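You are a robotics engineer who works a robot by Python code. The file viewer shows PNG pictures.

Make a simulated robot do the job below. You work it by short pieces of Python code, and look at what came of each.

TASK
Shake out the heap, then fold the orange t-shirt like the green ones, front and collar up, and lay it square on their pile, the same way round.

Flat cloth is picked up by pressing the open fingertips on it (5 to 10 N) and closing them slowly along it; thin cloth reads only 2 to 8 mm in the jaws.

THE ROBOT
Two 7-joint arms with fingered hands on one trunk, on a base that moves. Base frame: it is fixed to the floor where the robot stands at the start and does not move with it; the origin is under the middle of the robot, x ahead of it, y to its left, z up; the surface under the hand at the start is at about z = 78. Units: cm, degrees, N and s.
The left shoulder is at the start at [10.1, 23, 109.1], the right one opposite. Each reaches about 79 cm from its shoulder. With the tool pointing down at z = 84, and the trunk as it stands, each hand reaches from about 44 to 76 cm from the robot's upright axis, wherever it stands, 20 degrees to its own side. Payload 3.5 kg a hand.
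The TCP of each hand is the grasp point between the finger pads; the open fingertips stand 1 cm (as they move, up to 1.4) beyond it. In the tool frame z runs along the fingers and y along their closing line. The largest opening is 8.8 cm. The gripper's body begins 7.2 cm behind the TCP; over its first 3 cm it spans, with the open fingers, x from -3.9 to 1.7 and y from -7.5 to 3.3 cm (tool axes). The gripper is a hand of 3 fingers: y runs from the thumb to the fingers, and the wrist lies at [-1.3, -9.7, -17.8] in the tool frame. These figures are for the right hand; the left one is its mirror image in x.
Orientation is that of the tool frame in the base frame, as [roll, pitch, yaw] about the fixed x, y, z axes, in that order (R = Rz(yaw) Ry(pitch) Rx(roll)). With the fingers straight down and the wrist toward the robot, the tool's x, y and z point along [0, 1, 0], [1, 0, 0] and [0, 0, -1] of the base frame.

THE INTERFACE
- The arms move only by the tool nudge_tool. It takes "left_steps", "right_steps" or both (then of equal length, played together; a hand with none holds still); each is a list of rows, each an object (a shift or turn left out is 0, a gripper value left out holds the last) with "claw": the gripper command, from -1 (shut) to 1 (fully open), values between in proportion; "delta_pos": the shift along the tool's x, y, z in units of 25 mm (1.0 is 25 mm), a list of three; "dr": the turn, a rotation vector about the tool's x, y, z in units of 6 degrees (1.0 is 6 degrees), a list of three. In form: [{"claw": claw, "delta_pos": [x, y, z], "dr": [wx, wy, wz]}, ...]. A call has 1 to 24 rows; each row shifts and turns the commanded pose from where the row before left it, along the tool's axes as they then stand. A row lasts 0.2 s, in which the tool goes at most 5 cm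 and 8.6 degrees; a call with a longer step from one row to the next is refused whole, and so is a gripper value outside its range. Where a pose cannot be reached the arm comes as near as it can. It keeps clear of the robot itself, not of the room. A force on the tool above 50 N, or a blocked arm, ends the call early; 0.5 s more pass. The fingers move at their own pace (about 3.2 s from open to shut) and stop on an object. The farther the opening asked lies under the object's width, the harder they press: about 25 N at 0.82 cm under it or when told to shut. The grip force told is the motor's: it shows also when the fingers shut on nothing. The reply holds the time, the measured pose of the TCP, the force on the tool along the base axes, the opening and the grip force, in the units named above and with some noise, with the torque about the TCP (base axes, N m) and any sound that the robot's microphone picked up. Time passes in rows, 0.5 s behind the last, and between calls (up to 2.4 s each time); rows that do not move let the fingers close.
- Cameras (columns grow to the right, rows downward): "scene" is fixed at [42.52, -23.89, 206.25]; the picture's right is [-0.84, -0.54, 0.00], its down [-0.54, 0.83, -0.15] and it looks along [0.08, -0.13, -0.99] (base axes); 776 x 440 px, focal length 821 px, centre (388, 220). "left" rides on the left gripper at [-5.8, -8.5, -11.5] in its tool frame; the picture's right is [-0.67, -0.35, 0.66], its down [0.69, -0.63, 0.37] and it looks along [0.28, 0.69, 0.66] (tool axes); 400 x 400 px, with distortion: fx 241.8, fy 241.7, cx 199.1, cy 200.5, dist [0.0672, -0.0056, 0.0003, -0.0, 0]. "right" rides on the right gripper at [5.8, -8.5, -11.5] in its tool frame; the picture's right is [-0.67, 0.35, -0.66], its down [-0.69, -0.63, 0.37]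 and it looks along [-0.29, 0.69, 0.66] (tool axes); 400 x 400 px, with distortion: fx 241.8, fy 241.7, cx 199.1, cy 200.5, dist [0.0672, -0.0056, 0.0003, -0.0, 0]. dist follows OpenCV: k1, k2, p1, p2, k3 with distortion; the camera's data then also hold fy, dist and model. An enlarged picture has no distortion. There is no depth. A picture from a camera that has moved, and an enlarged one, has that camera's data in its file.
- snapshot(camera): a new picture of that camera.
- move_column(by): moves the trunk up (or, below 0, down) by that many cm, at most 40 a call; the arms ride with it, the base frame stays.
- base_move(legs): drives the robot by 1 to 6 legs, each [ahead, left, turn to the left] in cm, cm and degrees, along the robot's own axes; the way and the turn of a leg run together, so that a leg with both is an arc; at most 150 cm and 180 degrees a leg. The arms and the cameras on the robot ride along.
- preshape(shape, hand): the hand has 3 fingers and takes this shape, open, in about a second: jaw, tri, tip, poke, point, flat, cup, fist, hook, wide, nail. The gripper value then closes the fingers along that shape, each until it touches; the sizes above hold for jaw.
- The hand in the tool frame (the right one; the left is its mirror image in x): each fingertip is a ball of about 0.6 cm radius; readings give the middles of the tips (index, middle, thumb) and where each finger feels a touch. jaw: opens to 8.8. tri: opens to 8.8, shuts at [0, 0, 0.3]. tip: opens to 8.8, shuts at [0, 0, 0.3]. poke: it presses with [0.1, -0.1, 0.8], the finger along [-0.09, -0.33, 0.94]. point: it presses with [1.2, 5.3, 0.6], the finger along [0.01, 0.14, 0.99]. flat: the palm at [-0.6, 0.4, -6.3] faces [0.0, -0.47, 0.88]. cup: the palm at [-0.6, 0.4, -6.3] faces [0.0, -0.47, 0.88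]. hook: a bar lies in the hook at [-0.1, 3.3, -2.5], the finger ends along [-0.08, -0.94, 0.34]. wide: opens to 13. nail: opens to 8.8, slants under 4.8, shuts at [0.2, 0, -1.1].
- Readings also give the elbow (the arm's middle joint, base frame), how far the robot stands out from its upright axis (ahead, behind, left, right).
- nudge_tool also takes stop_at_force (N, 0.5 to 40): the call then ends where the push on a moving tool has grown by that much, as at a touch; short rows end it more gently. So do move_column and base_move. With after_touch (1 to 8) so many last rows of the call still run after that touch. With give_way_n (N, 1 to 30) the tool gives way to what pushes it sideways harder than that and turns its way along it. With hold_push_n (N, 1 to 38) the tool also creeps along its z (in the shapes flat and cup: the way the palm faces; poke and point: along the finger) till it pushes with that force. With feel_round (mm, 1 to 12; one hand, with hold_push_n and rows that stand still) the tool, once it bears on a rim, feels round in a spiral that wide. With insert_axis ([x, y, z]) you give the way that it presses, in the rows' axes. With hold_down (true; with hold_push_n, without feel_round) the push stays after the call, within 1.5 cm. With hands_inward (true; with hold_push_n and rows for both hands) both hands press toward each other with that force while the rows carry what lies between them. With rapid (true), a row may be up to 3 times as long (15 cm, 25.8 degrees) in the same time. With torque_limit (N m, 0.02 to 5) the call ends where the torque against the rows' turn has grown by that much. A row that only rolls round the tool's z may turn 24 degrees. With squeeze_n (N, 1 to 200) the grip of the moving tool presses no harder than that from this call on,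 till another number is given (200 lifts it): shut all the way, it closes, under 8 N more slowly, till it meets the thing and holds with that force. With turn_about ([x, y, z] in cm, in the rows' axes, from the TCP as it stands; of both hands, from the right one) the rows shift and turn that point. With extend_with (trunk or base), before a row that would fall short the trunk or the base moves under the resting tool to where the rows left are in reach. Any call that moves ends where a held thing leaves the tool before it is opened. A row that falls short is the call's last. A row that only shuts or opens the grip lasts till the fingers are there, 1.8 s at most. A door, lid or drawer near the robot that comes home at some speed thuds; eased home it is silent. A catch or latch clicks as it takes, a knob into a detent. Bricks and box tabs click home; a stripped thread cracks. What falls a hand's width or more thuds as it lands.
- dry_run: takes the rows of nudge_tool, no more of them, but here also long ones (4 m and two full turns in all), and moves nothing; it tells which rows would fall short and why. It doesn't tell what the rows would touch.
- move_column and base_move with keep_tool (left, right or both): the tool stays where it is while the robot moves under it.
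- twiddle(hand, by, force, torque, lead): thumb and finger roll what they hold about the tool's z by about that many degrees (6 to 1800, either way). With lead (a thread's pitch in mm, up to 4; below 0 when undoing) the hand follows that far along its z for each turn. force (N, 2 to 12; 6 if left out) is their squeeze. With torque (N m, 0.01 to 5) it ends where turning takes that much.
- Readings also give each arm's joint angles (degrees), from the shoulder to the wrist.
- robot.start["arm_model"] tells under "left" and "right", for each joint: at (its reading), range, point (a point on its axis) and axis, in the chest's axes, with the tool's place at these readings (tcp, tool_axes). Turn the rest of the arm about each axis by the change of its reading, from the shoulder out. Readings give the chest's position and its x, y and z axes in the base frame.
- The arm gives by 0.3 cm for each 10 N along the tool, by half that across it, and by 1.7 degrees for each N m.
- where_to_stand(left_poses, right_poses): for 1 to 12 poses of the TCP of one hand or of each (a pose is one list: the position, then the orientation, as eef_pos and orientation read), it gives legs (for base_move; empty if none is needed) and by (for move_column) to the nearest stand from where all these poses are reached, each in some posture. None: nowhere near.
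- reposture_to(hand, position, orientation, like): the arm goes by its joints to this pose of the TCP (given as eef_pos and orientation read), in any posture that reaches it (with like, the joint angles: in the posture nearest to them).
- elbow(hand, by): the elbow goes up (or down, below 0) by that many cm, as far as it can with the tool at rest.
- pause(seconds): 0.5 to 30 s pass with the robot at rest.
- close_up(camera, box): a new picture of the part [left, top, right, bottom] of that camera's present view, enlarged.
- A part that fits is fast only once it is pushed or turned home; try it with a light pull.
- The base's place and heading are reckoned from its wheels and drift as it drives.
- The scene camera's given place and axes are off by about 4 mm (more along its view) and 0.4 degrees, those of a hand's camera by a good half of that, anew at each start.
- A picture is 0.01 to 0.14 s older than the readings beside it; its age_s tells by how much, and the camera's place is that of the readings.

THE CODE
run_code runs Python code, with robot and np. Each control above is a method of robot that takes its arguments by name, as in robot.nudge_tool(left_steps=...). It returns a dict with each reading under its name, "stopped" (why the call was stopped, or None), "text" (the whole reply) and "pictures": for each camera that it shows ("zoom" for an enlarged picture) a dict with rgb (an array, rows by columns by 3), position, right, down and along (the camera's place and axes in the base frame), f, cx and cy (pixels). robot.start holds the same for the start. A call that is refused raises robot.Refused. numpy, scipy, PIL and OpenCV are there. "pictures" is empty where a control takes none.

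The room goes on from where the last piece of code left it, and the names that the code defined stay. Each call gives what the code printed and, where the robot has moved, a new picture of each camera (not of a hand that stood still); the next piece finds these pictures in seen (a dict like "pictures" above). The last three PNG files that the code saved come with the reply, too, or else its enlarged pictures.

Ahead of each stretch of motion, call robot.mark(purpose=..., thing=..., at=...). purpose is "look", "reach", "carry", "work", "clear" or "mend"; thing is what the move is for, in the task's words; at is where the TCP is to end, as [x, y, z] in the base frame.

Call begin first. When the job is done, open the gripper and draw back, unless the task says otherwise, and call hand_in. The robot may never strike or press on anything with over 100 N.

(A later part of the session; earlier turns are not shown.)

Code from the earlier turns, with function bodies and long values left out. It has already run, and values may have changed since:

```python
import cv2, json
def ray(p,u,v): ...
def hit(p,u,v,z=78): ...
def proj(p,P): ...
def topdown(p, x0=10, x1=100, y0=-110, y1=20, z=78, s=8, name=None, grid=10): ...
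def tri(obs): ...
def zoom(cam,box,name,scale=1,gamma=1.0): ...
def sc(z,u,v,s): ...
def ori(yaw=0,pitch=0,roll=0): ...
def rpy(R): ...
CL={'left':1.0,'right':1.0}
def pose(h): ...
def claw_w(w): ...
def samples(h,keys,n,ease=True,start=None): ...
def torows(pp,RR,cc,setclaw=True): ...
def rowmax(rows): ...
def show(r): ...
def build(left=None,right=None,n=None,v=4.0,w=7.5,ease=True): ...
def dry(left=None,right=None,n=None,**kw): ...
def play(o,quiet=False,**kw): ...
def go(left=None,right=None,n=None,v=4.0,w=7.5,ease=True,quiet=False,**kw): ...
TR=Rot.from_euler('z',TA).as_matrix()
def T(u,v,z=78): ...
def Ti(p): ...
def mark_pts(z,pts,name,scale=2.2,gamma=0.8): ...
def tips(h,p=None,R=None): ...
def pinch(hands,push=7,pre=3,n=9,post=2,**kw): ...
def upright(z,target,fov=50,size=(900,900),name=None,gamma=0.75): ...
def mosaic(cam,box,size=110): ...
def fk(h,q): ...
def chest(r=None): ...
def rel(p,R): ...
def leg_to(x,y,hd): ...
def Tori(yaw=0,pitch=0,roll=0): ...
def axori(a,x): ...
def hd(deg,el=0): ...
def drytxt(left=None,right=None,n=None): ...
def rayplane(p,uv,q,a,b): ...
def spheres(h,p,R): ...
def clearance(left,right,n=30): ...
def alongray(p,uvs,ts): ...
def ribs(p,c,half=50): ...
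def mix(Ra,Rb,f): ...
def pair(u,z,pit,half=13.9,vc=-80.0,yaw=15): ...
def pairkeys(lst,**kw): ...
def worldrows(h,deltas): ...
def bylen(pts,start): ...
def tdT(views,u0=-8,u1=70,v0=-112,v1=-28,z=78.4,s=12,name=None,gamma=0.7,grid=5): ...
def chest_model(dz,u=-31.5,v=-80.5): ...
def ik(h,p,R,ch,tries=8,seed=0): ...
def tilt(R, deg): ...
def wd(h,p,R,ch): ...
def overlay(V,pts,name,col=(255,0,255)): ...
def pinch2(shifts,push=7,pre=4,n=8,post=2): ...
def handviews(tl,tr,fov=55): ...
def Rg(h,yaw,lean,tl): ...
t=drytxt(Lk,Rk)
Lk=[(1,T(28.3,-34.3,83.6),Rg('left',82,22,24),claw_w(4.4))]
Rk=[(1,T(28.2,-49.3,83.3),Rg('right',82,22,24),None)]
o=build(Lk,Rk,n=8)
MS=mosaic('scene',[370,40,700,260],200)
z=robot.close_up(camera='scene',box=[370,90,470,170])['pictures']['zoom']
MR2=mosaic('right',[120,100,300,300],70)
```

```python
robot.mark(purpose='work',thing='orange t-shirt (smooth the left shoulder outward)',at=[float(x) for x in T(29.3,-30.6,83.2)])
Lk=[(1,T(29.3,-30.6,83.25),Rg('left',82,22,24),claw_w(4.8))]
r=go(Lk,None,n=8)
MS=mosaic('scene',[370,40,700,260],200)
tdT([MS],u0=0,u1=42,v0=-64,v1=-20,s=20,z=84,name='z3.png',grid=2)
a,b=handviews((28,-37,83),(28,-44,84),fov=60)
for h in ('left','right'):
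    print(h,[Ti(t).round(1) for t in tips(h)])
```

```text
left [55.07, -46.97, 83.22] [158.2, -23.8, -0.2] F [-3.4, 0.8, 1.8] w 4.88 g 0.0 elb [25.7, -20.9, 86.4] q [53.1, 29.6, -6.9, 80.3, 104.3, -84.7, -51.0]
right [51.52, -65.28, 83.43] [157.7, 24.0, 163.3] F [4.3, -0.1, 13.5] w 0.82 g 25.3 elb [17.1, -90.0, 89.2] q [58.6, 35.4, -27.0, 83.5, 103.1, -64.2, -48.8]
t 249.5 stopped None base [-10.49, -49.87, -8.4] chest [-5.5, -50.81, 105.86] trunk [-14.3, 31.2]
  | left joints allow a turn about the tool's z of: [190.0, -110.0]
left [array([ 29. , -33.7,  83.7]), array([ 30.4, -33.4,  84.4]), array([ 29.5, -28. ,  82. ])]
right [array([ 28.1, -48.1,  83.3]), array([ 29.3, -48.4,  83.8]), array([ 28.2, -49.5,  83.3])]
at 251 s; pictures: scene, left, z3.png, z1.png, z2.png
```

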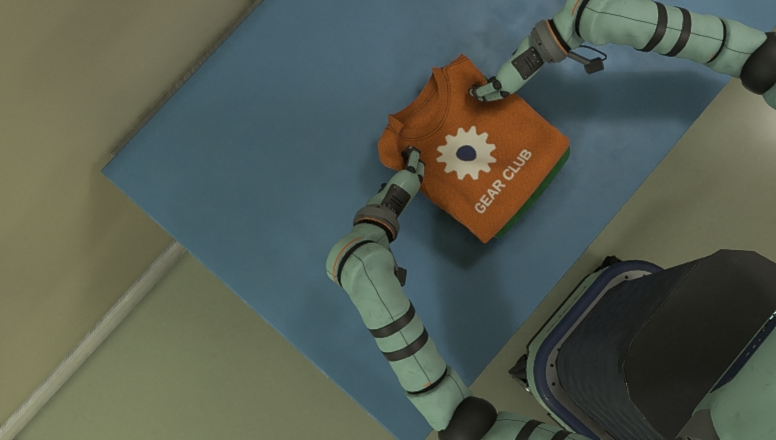

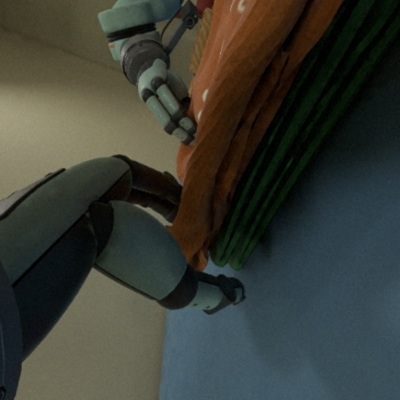

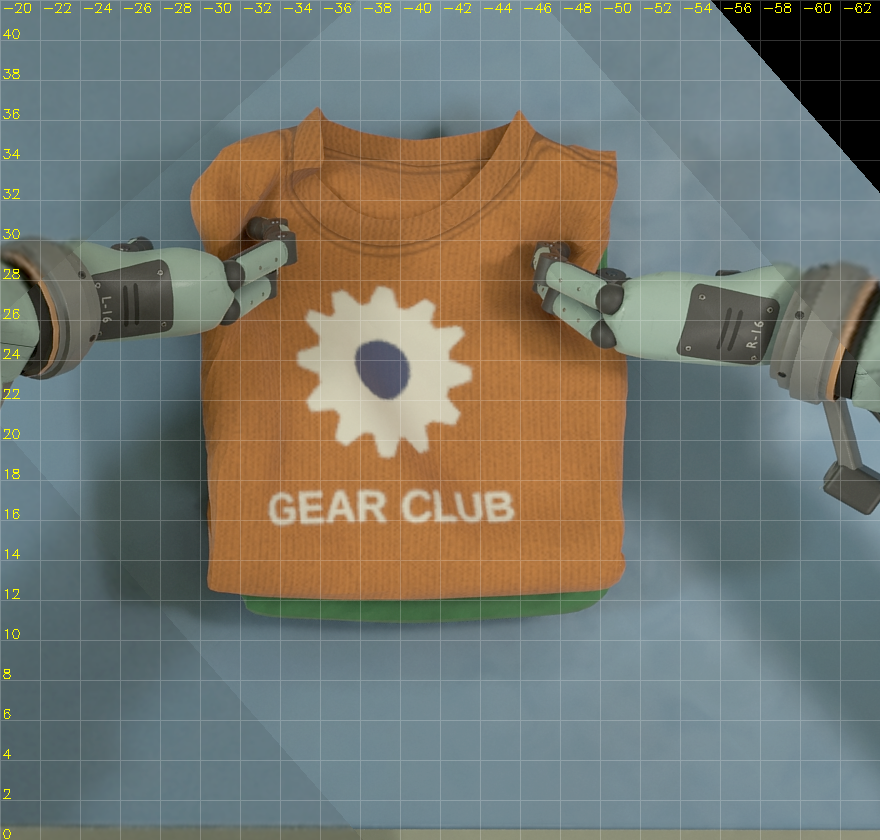

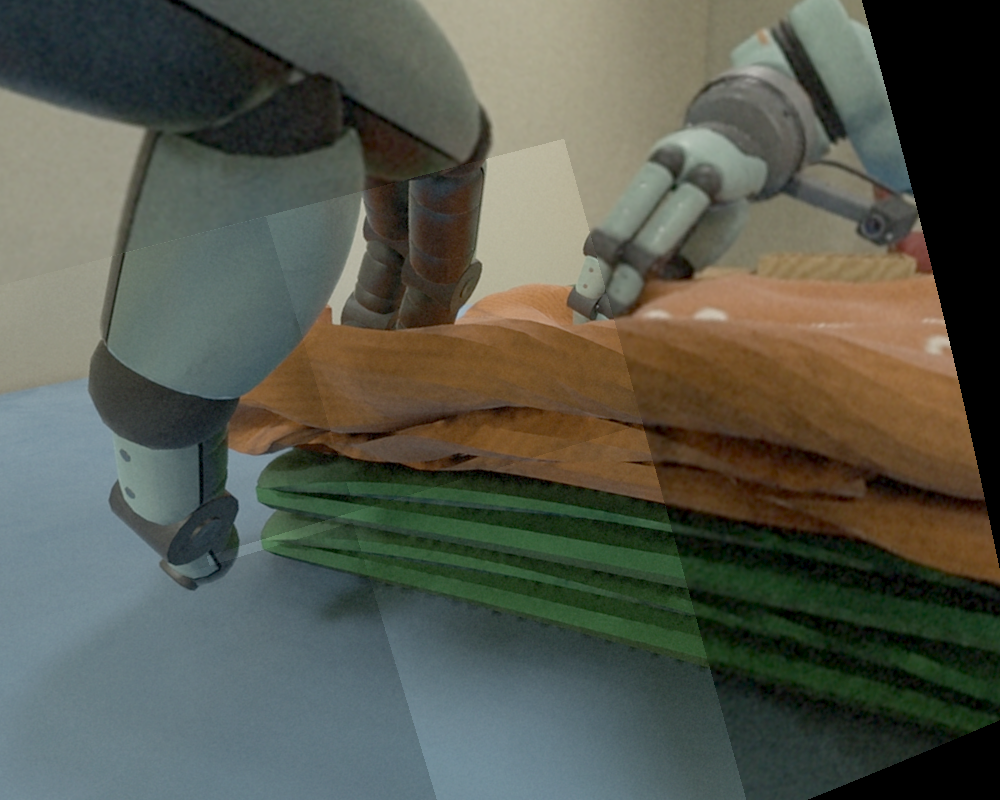

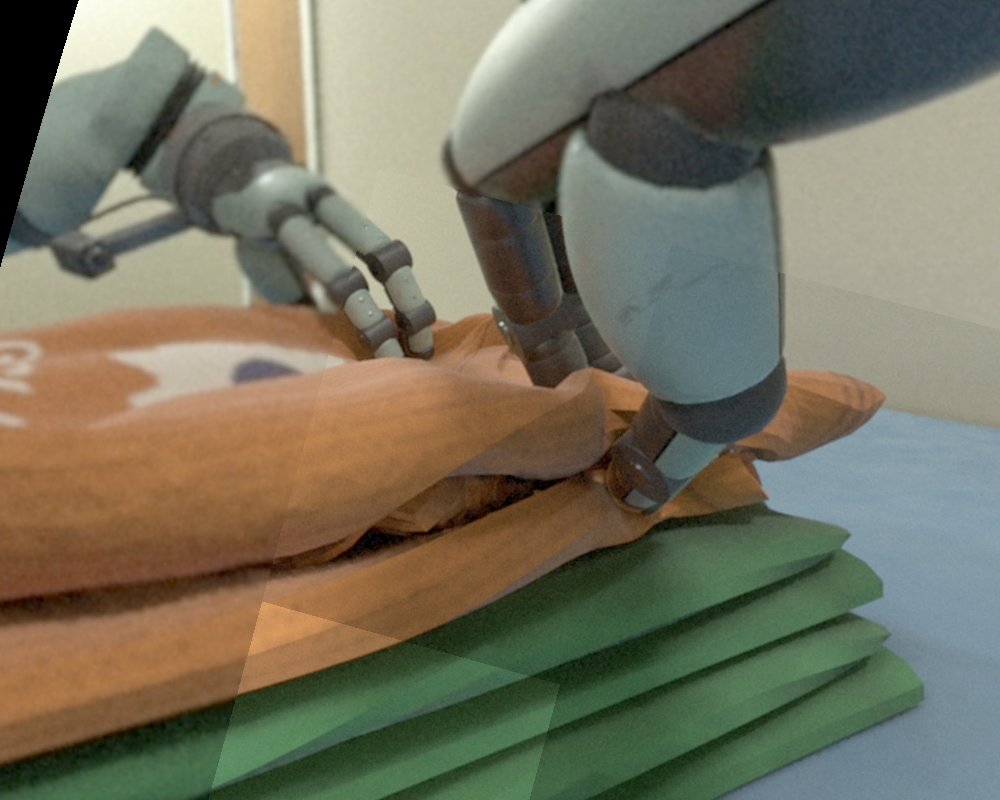

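```python
robot.mark(purpose='clear',thing='orange t-shirt',at=[float(x) for x in T(27.9,-52.2,83.6)])
Lk=[(0.25,T(29.0,-30.4,86.3),None,None),(1,T(25,-25,92),Rg('left',82,22,24),None)]
Rk=[(0.15,T(28.25,-49.35,83.7),Rg('right',82,22,24),-1),(0.42,T(27.7,-50.3,83.9),Rg('right',82,22,24),-1),(1,T(27.8,-52.3,83.7),Rg('right',82,22,24),claw_w(4.4))]
t=drytxt(Lk,Rk); print(t[:300])
if 'every row' in t:
    r=go(Lk,Rk,n=14)
    MS=mosaic('scene',[370,40,700,260],200)
    tdT([MS],u0=0,u1=42,v0=-64,v1=-20,s=20,z=84,name='z3.png',grid=2)
    a,b=handviews((26,-38,83),(28,-46,83),fov=60)
    for h in ('left','right'):
        print(h,[Ti(t).round(1) for t in tips(h)])
```

```text
4 every row is in reach
every row is in reach
left [51.66, -40.64, 91.92] [158.2, -23.8, -0.2] F [-1.1, -0.2, 1.0] w 4.88 g 0.1 elb [25.1, -14.6, 89.5] q [51.4, 42.5, -2.2, 94.2, 116.7, -92.1, -37.0]
right [50.35, -68.12, 83.2] [158.5, 23.9, 164.4] F [0.4, 0.0, 1.4] w 4.33 g 0.1 elb [15.6, -91.8, 89.3] q [56.1, 38.9, -25.2, 85.3, 107.0, -66.5, -50.7]
t 253.8 stopped None base [-10.5, -49.87, -8.4] chest [-5.45, -50.8, 105.92] trunk [-14.3, 31.2]
  | left joints allow a turn about the tool's z of: [200.0, -170.0] | right joints allow a turn about the tool's z of: [120.0, -200.0]
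left [array([ 24.7, -27.9,  92.4]), array([ 26.1, -27.6,  93.1]), array([ 25.3, -22.2,  90.7])]
right [array([ 27.3, -49.2,  83.8]), array([ 28.5, -49.6,  84.2]), array([ 27.9, -54.8,  82.1])]
at 254 s; pictures: scene, right, left, z3.png, z1.png, z2.png
```

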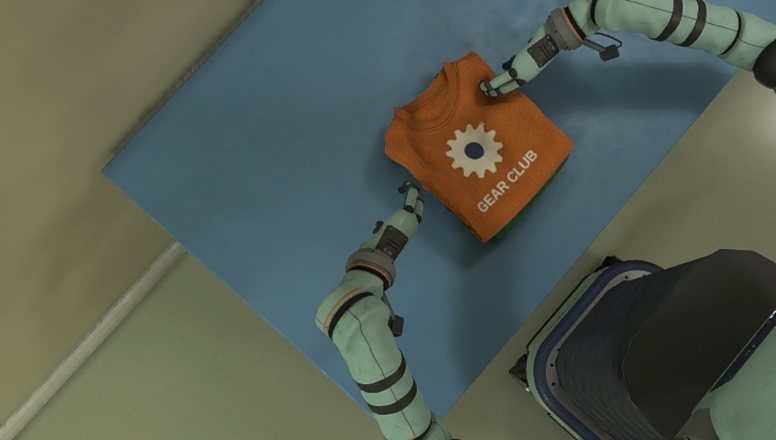

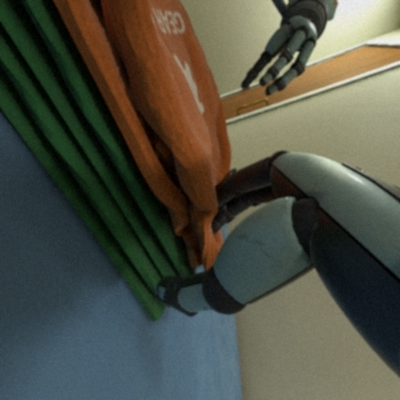

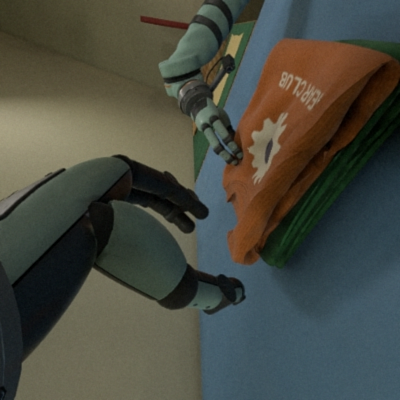

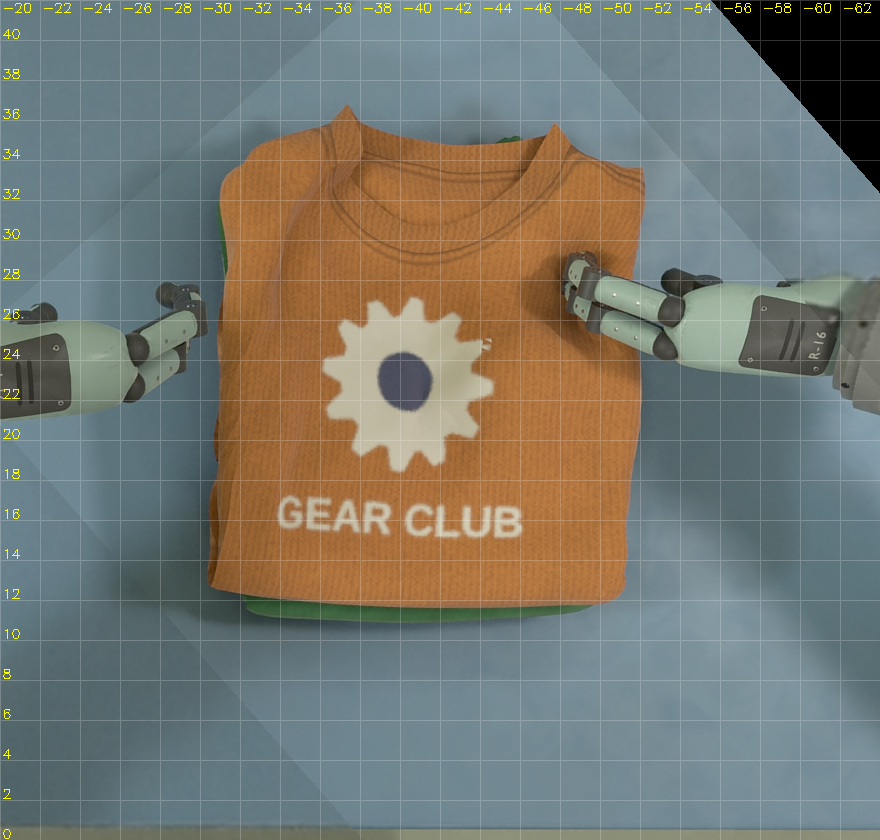

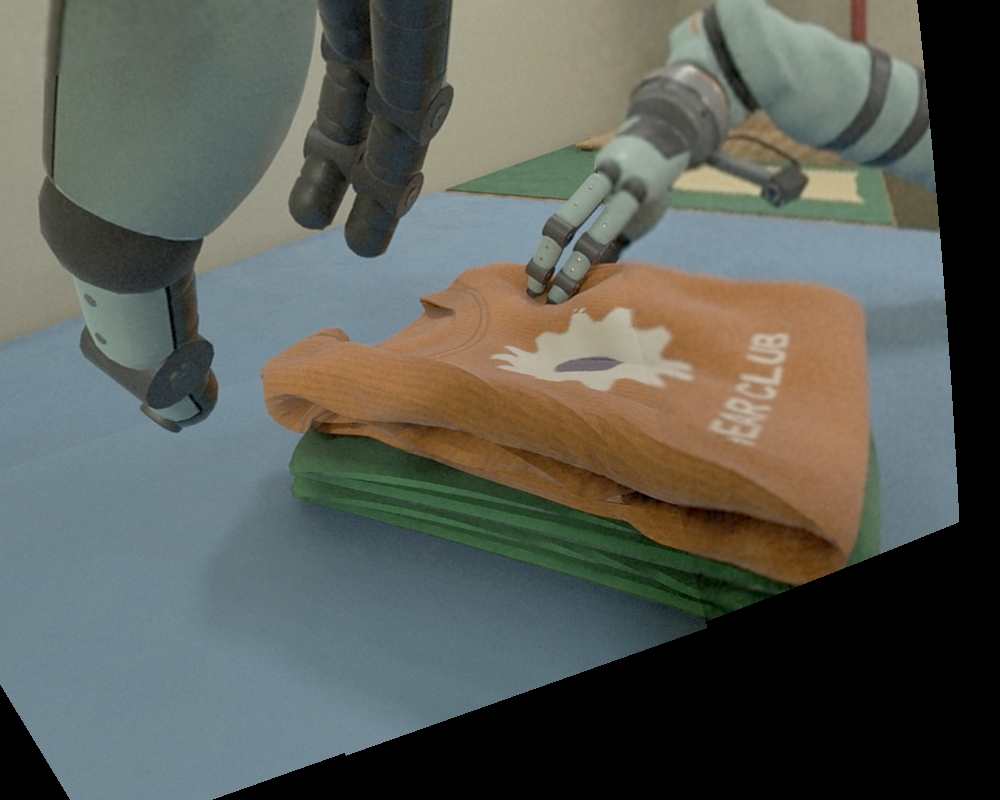

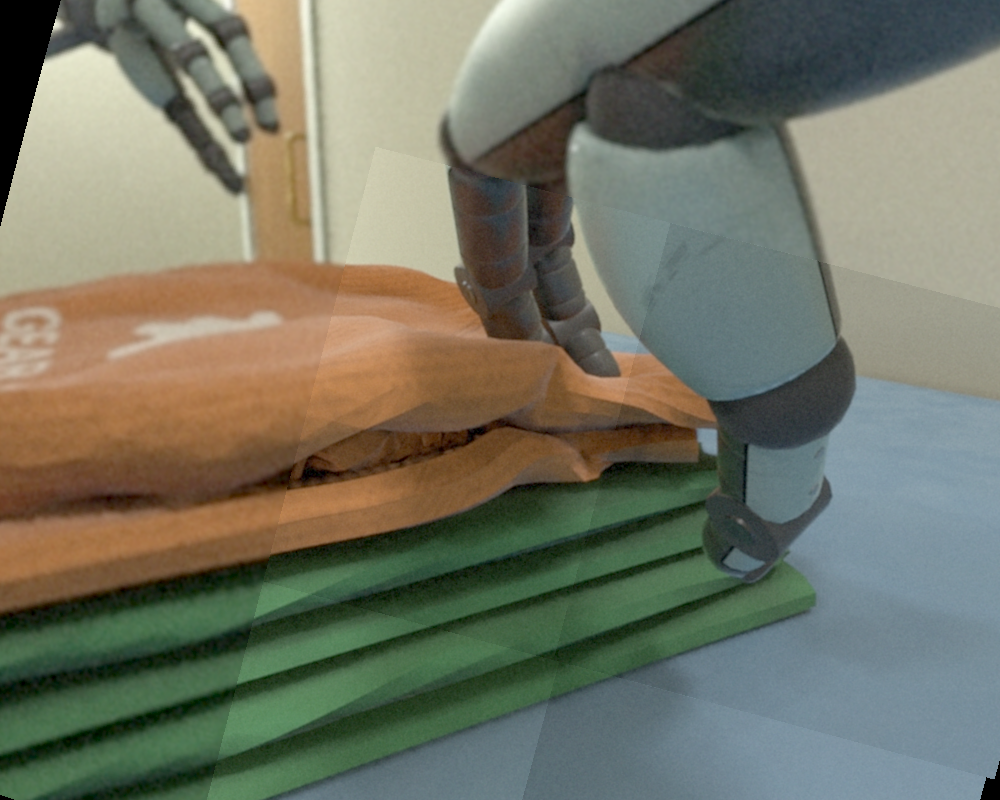

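```python
def ray(q,c,r_):
    d=np.array(q['along'])+np.array(q['right'])*(c-q['cx'])/q['f']+np.array(q['down'])*(r_-q['cy'])/q['f']
    return np.array(q['position']),d/np.linalg.norm(d)
def hitv(q,c,r_,v):
    o,d=ray(q,c,r_);o2=Ti(o);d2=TR.T@d
    return o2+d2*(v-o2[1])/d2[1]
print('cams',Ti(a['position']).round(1),Ti(b['position']).round(1))
print('ridge from right cam')
for c,r_ in [(0,297),(100,277),(200,265),(300,262),(400,267),(450,282)]:
    print(hitv(b,c,r_,-33.5).round(1))
print('right edge from right cam')
for c,r_ in [(0,400),(150,375),(300,340),(400,332),(550,345),(0,515),(0,610),(300,548),(520,485),(700,462)]:
    print(hitv(b,c,r_,-51).round(1))
print('left edge from left cam')
for c,r_ in [(265,375),(300,432),(350,345),(450,358),(550,395),(650,450),(750,495),(840,535),(450,420),(550,452),(650,495),(450,457),(600,510),(700,555),(800,583),(450,480),(292,468)]:
    print((c,r_),hitv(a,c,r_,-31).round(1),hitv(a,c,r_,-33).round(1))
ML2=mosaic('left',[210,30,400,300],90)
a2=upright(ML2,T(24,-36,83.5),fov=48,size=(1300,900),gamma=0.6,name='z1.png')
```

```text
cams [ 15.2 -14.   96.4] [ 17.8 -63.2  87.7]
ridge from right cam
[ 15.2 -33.5  85.7]
[ 18.3 -33.5  86.3]
[ 21.7 -33.5  86.6]
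[ 25.6 -33.5  86.7]
[ 30.1 -33.5  86.4]
[ 32.6 -33.5  85.6]
right edge from right cam
[ 16.5 -51.   85.4]
[ 18.5 -51.   85.6]
[ 21.  -51.   85.9]
[ 22.8 -51.   86. ]
[ 26.3 -51.   85.4]
[ 16.3 -51.   83.6]
[ 16.1 -51.   82.1]
[ 20.7 -51.   82. ]
[ 25.6 -51.   82.4]
[ 31.1 -51.   82. ]
left edge from left cam
(265, 375) [ 32. -31.  86.] [ 34.  -33.   84.8]
(300, 432) [ 30.8 -31.   83.9] [ 32.6 -33.   82.5]
(350, 345) [ 28.2 -31.   87.8] [ 29.7 -33.   86.8]
(450, 358) [ 24.5 -31.   88. ] [ 25.6 -33.   87. ]
(550, 395) [ 21.3 -31.   87.4] [ 22.  -33.   86.3]
(650, 450) [ 18.2 -31.   86.3] [ 18.6 -33.   85.1]
(750, 495) [ 15.4 -31.   85.5] [ 15.4 -33.   84.3]
(840, 535) [ 13.1 -31.   84.9] [ 12.8 -33.   83.6]
(450, 420) [ 24.6 -31.   85.8] [ 25.7 -33.   84.6]
(550, 452) [ 21.2 -31.   85.5] [ 21.9 -33.   84.2]
(650, 495) [ 18.1 -31.   84.8] [ 18.4 -33.   83.4]
(450, 457) [ 24.7 -31.   84.4] [ 25.8 -33.   83. ]
(600, 510) [ 19.5 -31.   83.8] [ 20.  -33.   82.4]
(700, 555) [ 16.5 -31.   83.1] [ 16.6 -33.   81.6]
(800, 583) [ 13.7 -31.   83.1] [ 13.5 -33.   81.5]
(450, 480) [ 24.7 -31.   83.5] [ 25.8 -33.   82. ]
(292, 468) [ 31.5 -31.   82.2] [ 33.4 -33.   80.6]
at 254 s; pictures: z1.png
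```

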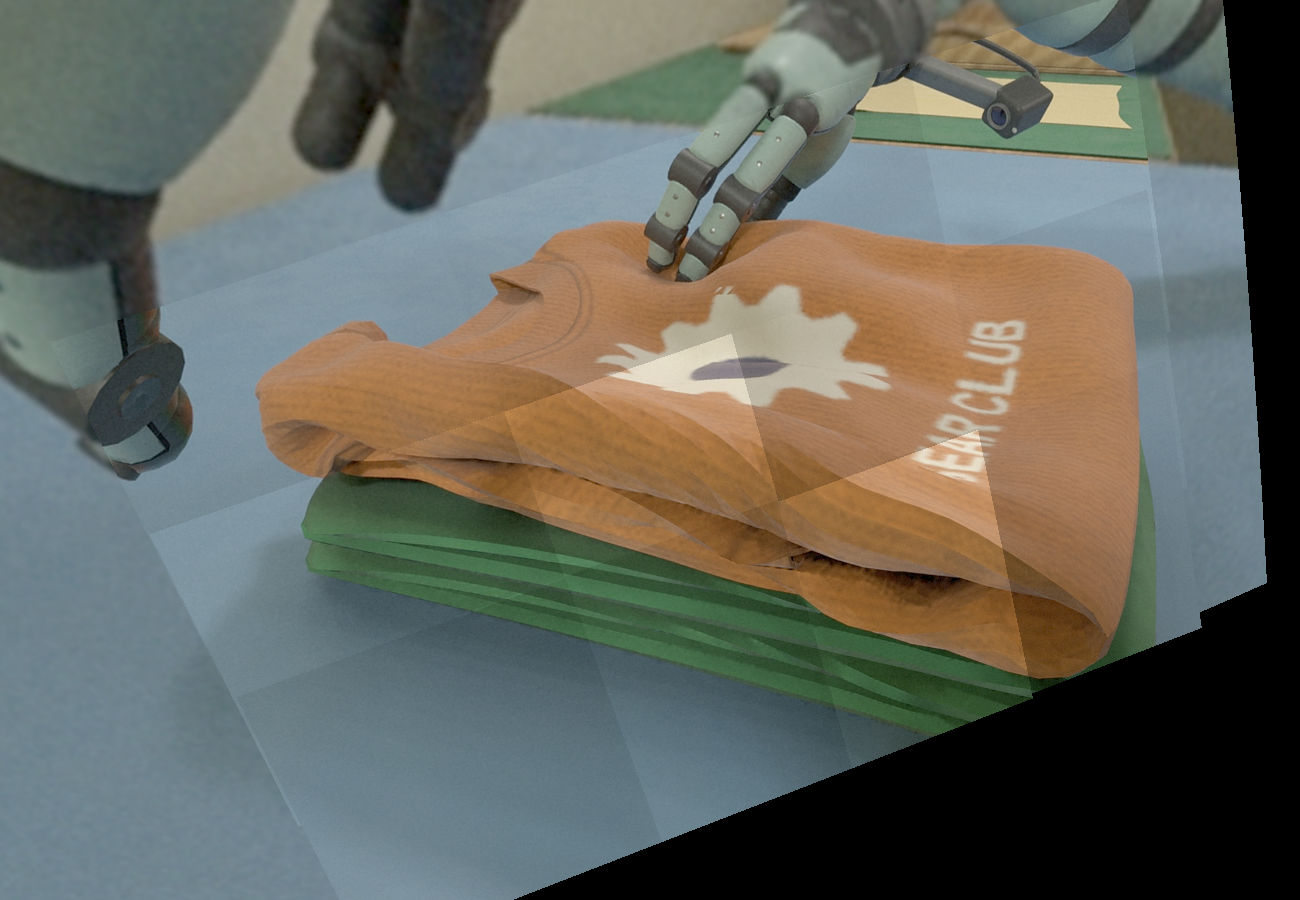

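```python
def ray(p,u,v):
    if p.get('dist') is not None and np.any(np.array(p['dist'])!=0):
        K=np.array([[p['f'],0,p['cx']],[0,p.get('fy',p['f']),p['cy']],[0,0,1.]])
        x,y=cv2.undistortPoints(np.array([[[u,v]]],float),K,np.array(p['dist'],float))[0,0]
    else:
        x,y=(u-p['cx'])/p['f'],(v-p['cy'])/p['f']
    return np.array(p['along'])+np.array(p['right'])*x+np.array(p['down'])*y
def hitv(q,c,r_,v):
    d=ray(q,c,r_);o2=Ti(q['position']);d2=TR.T@d
    return o2+d2*(v-o2[1])/d2[1]
S=np.array(MS['position'])
def tri2(top,q,c,r_,z=84):
    P=T(top[0],top[1],z); d1=(P-S)/np.linalg.norm(P-S)
    d2=ray(q,c,r_);d2/=np.linalg.norm(d2);o2=np.array(q['position'])
    A=np.zeros((3,3));b_=np.zeros(3)
    for o,d in((S,d1),(o2,d2)):
        M=np.eye(3)-np.outer(d,d);A+=M;b_+=M@o
    X=np.linalg.solve(A,b_); return Ti(X).round(1),round(float(np.linalg.norm(np.cross(X-S,d1))),2)
def px(c,r_): return (42-r_/20,-20-c/20)
for nm,(c,r_),(c2,r2) in [('gear centre',(405,381),(738,368)),('B',(510,522),(1000,328)),('C',(416,520),(990,405)),('right tooth',(492,387),(785,287)),('speck',(487,343),(725,291)),('right collar tip',(555,125),(491,275)),('left collar tip',(347,106),(352,322)),('bottom tooth',(399,470),(888,385)),('top tooth',(415,298),(600,360))]:
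    print(nm,tri2(px(c,r_),a2,c2,r2))
```

```text
gear centre (array([ 22.9, -40.2,  84.4]), 0.02)
B (array([ 15.9, -45.3,  84.7]), 0.06)
C (array([ 15.9, -40.8,  84.2]), 0.1)
right tooth (array([ 22.6, -44.1,  85.6]), 0.04)
speck (array([ 24.7, -44. ,  85.2]), 0.09)
right collar tip (array([ 35.8, -48.1,  83.1]), 0.1)
left collar tip (array([ 35.8, -37.8,  84.7]), 0.95)
bottom tooth (array([ 18.5, -39.8,  84.7]), 0.01)
top tooth (array([ 27.3, -40.7,  83.7]), 0.22)
at 254 s; pictures: none, as the robot has not moved
```

```python
ML3=mosaic('left',[220,130,340,290],70)
a3=upright(ML3,T(27,-32.5,83.5),fov=26,size=(1300,900),gamma=0.55,name='z1.png')
for c,r_ in [(303,525),(430,553),(560,580),(800,640),(400,465),(470,495),(560,522),(700,570),(790,595),(330,475),(308,570),(560,640),(900,725)]:
    print((c,r_),Ti(hit(a2,c,r_,81.3)).round(1),Ti(hit(a2,c,r_,82.3)).round(1),Ti(hit(a2,c,r_,78.3)).round(1))
```

```text
(303, 525) [ 32.8 -32.2  81.3] [ 31.6 -31.   82.3] [ 36.3 -35.9  78.3]
(430, 553) [ 28.8 -32.4  81.3] [ 27.9 -31.1  82.3] [ 31.5 -36.   78.3]
(560, 580) [ 25.1 -32.5  81.3] [ 24.4 -31.3  82.3] [ 27.  -36.2  78.3]
(800, 640) [ 18.8 -32.5  81.3] [ 18.6 -31.2  82.3] [ 19.6 -36.1  78.3]
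(400, 465) [ 32.2 -36.1  81.3] [ 31.1 -34.6  82.3] [ 35.6 -40.5  78.3]
(470, 495) [ 29.3 -35.3  81.3] [ 28.4 -33.9  82.3] [ 32.1 -39.6  78.3]
(560, 522) [ 26.3 -35.   81.3] [ 25.5 -33.6  82.3] [ 28.5 -39.2  78.3]
(700, 570) [ 21.9 -34.2  81.3] [ 21.5 -32.9  82.3] [ 23.3 -38.3  78.3]
(790, 595) [ 19.5 -34.1  81.3] [ 19.2 -32.7  82.3] [ 20.4 -38.1  78.3]
(330, 475) [ 33.8 -34.8  81.3] [ 32.6 -33.4  82.3] [ 37.5 -38.9  78.3]
(308, 570) [ 31.3 -30.5  81.3] [ 30.2 -29.4  82.3] [ 34.5 -33.8  78.3]
(560, 640) [ 24.  -30.4  81.3] [ 23.4 -29.3  82.3] [ 25.8 -33.7  78.3]
(900, 725) [ 16.2 -30.5  81.3] [ 16.2 -29.4  82.3] [ 16.4 -33.8  78.3]
at 254 s; pictures: z1.png
```

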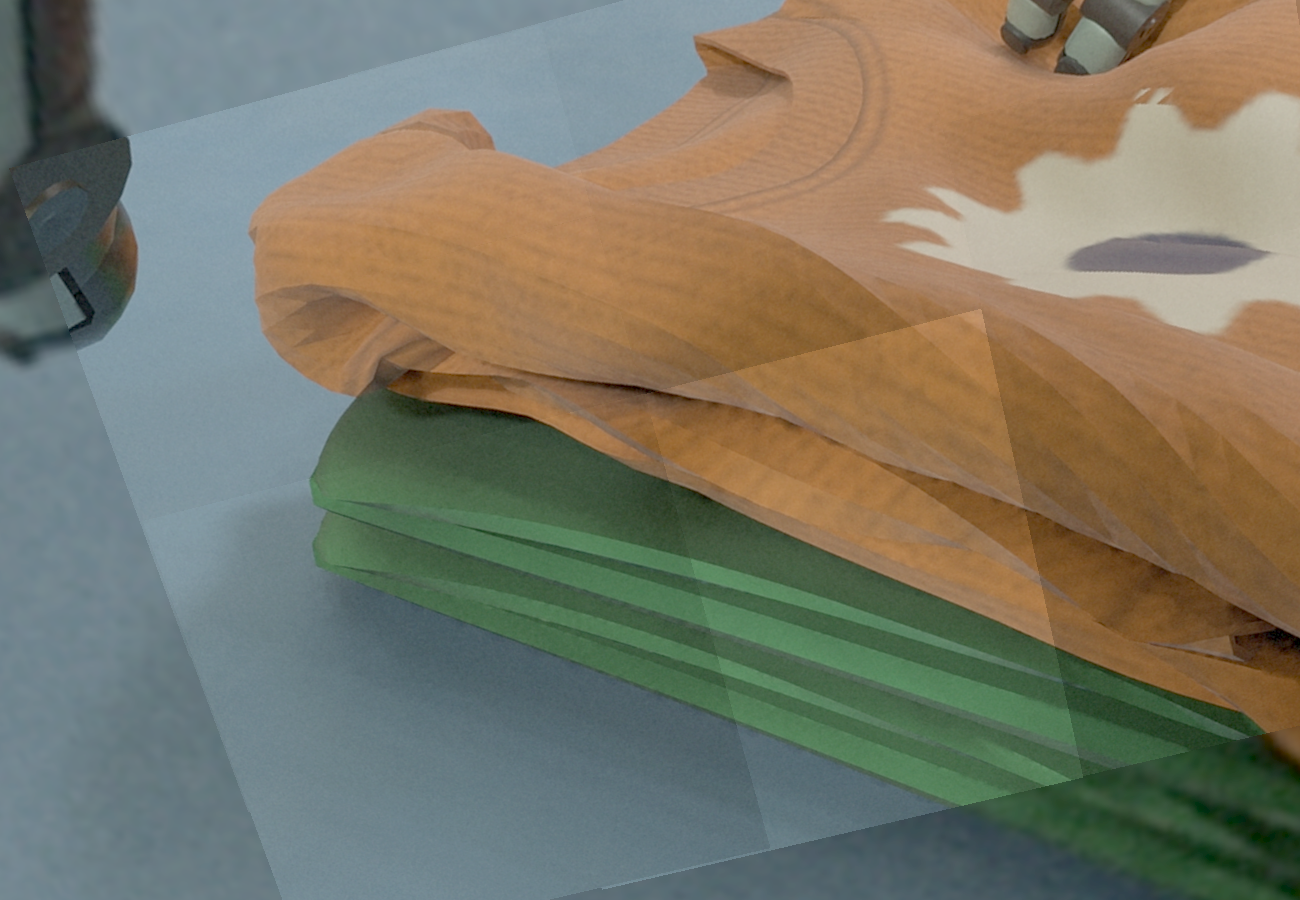

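```python
robot.mark(purpose='work',thing='orange t-shirt (press its left edge flat)',at=[float(x) for x in T(23.2,-29.9,83.2)])
Lk=[(1,T(23.2,-31.2,87.2),Rg('left',82,22,24),None)]
t=drytxt([(0.5,T(23.2,-31.2,87.2),Rg('left',82,22,24),None),(1,T(23.2,-29.9,83.1),None,None)],None); print(t[:200])
if 'every row' in t:
    Lk=[(0.45,T(23.5,-31.0,88.2),Rg('left',82,22,24),None),(0.7,T(23.2,-31.0,85.2),None,None),(1,T(23.2,-29.9,83.3),None,None)]
    r=go(Lk,None,n=11)
    MS=mosaic('scene',[370,40,700,260],200)
    tdT([MS],u0=0,u1=42,v0=-64,v1=-20,s=20,z=84.5,name='z3.png',grid=2)
    a,b=handviews((24,-35,83),(26,-44,84),fov=60)
    for h in ('left','right'):
        print(h,[Ti(t).round(1) for t in tips(h)])
```

```text
6 every row is in reach
every row is in reach
left [49.04, -45.37, 83.36] [157.7, -24.0, 0.0] F [-0.7, 1.8, 1.2] w 4.84 g 0.0 elb [21.6, -17.4, 83.9] q [42.5, 32.7, -5.6, 98.2, 104.0, -84.3, -43.5]
right [50.33, -68.1, 83.22] [158.5, 23.9, 164.4] F [-0.1, 1.0, 1.9] w 4.33 g 0.0 elb [15.7, -91.8, 89.3] q [56.2, 38.9, -25.2, 85.3, 107.0, -66.5, -50.6]
t 257.1 stopped None base [-10.5, -49.87, -8.4] chest [-5.48, -50.81, 105.89] trunk [-14.3, 31.2]
  | left joints allow a turn about the tool's z of: [200.0, -100.0]
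left [array([ 22.7, -32.9,  83.9]), array([ 24.2, -32.7,  84.6]), array([ 23.4, -27.3,  82.1])]
right [array([ 27.4, -49.5,  83.6]), array([ 28.5, -49.6,  84.2]), array([ 27.9, -54.8,  82.1])]
at 257 s; pictures: scene, left, z3.png, z1.png, z2.png
```

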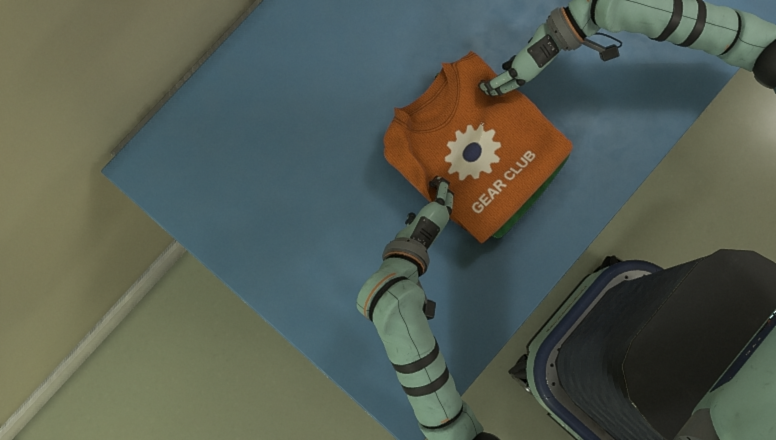

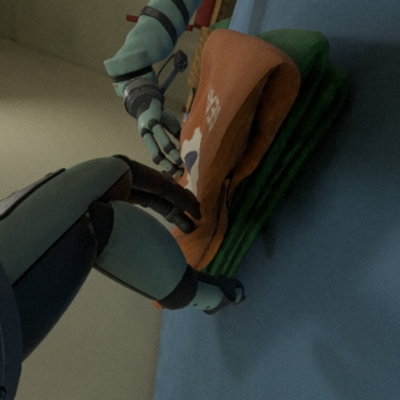

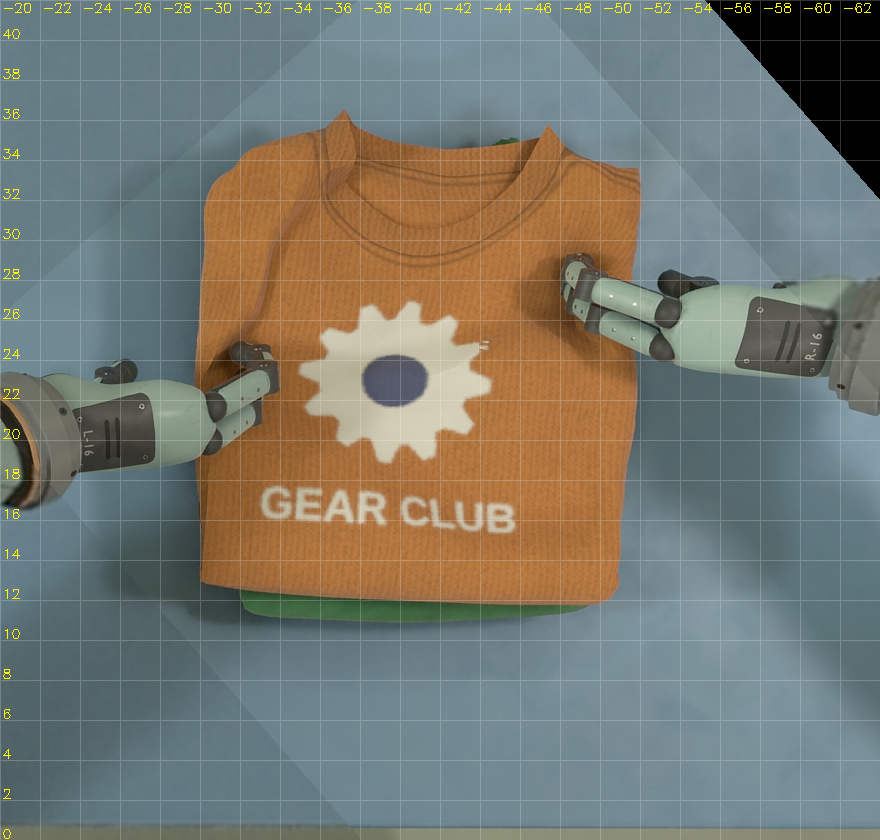

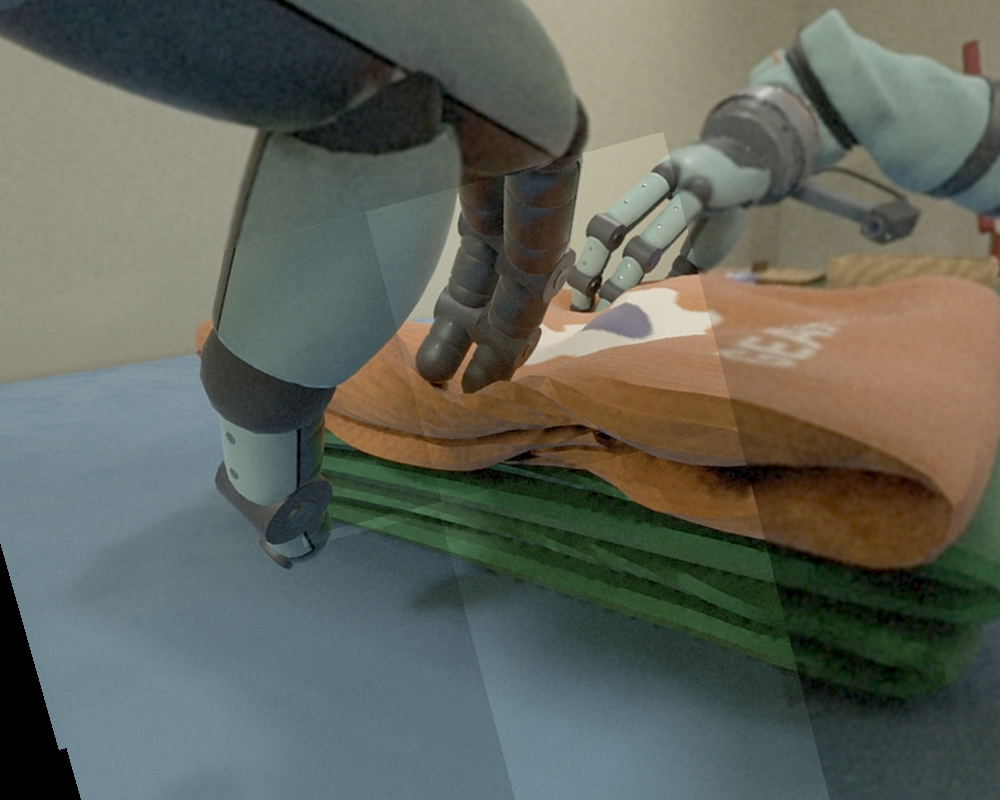

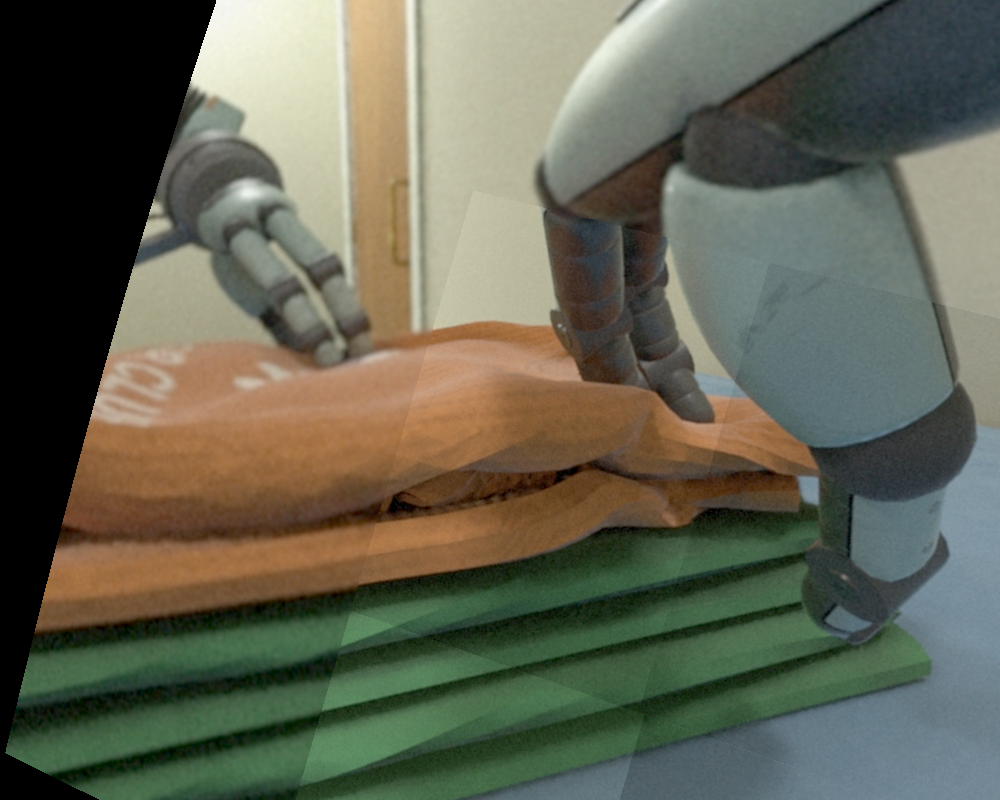

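```python
pl=Ti(pose('left')[0]);pr=Ti(pose('right')[0])
Lk=[(0.28,T(pl[0],pl[1]-0.1,88.0),Rg('left',82,22,24),CL['left']),(1,T(16,-19,98),Rg('left',78,22,24),1)]
Rk=[(0.28,T(pr[0]-0.2,pr[1]-0.3,88.0),Rg('right',82,22,24),CL['right']),(1,T(16,-64,98),Rg('right',78,22,24),1)]
t=drytxt(Lk,Rk); print(t[:500])
if 'every row' in t:
    robot.mark(purpose='clear',thing='orange t-shirt',at=[float(x) for x in T(16,-64,98)])
    r=go(Lk,Rk,n=13)
    MS=mosaic('scene',[370,40,700,260],200)
    tdT([MS],u0=0,u1=42,v0=-64,v1=-20,s=20,z=84,name='z3.png',grid=2)
    ML2=mosaic('left',[130,60,400,400],160);MR2=mosaic('right',[0,60,270,400],160)
    a=upright(ML2,T(23.5,-41,82),fov=40,size=(1100,800),gamma=0.6,name='z1.png');b=upright(MR2,T(23.5,-41,82),fov=40,size=(1100,800),gamma=0.6,name='z2.png')
```

```text
11 every row is in reach
every row is in reach
left [43.63, -33.44, 97.9] [158.1, -24.3, 3.5] F [-1.4, 0.9, 2.6] w 8.54 g 0.1 elb [19.6, -6.6, 91.6] q [38.6, 56.7, 11.7, 113.4, 128.0, -92.5, -24.9]
right [37.13, -77.98, 97.94] [158.2, 23.8, 159.9] F [0.5, 0.2, -0.6] w 8.78 g 0.0 elb [4.9, -102.9, 97.3] q [42.4, 69.5, -3.6, 116.2, 125.8, -70.8, -30.4]
t 260.5 stopped None base [-10.5, -49.87, -8.4] chest [-5.47, -50.81, 105.85] trunk [-14.3, 31.2]
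  | left joints allow a turn about the tool's z of: [220.0, -130.0] | right joints allow a turn about the tool's z of: [120.0, -230.0]
at 260 s; pictures: scene, right, left, z3.png, z1.png, z2.png
```

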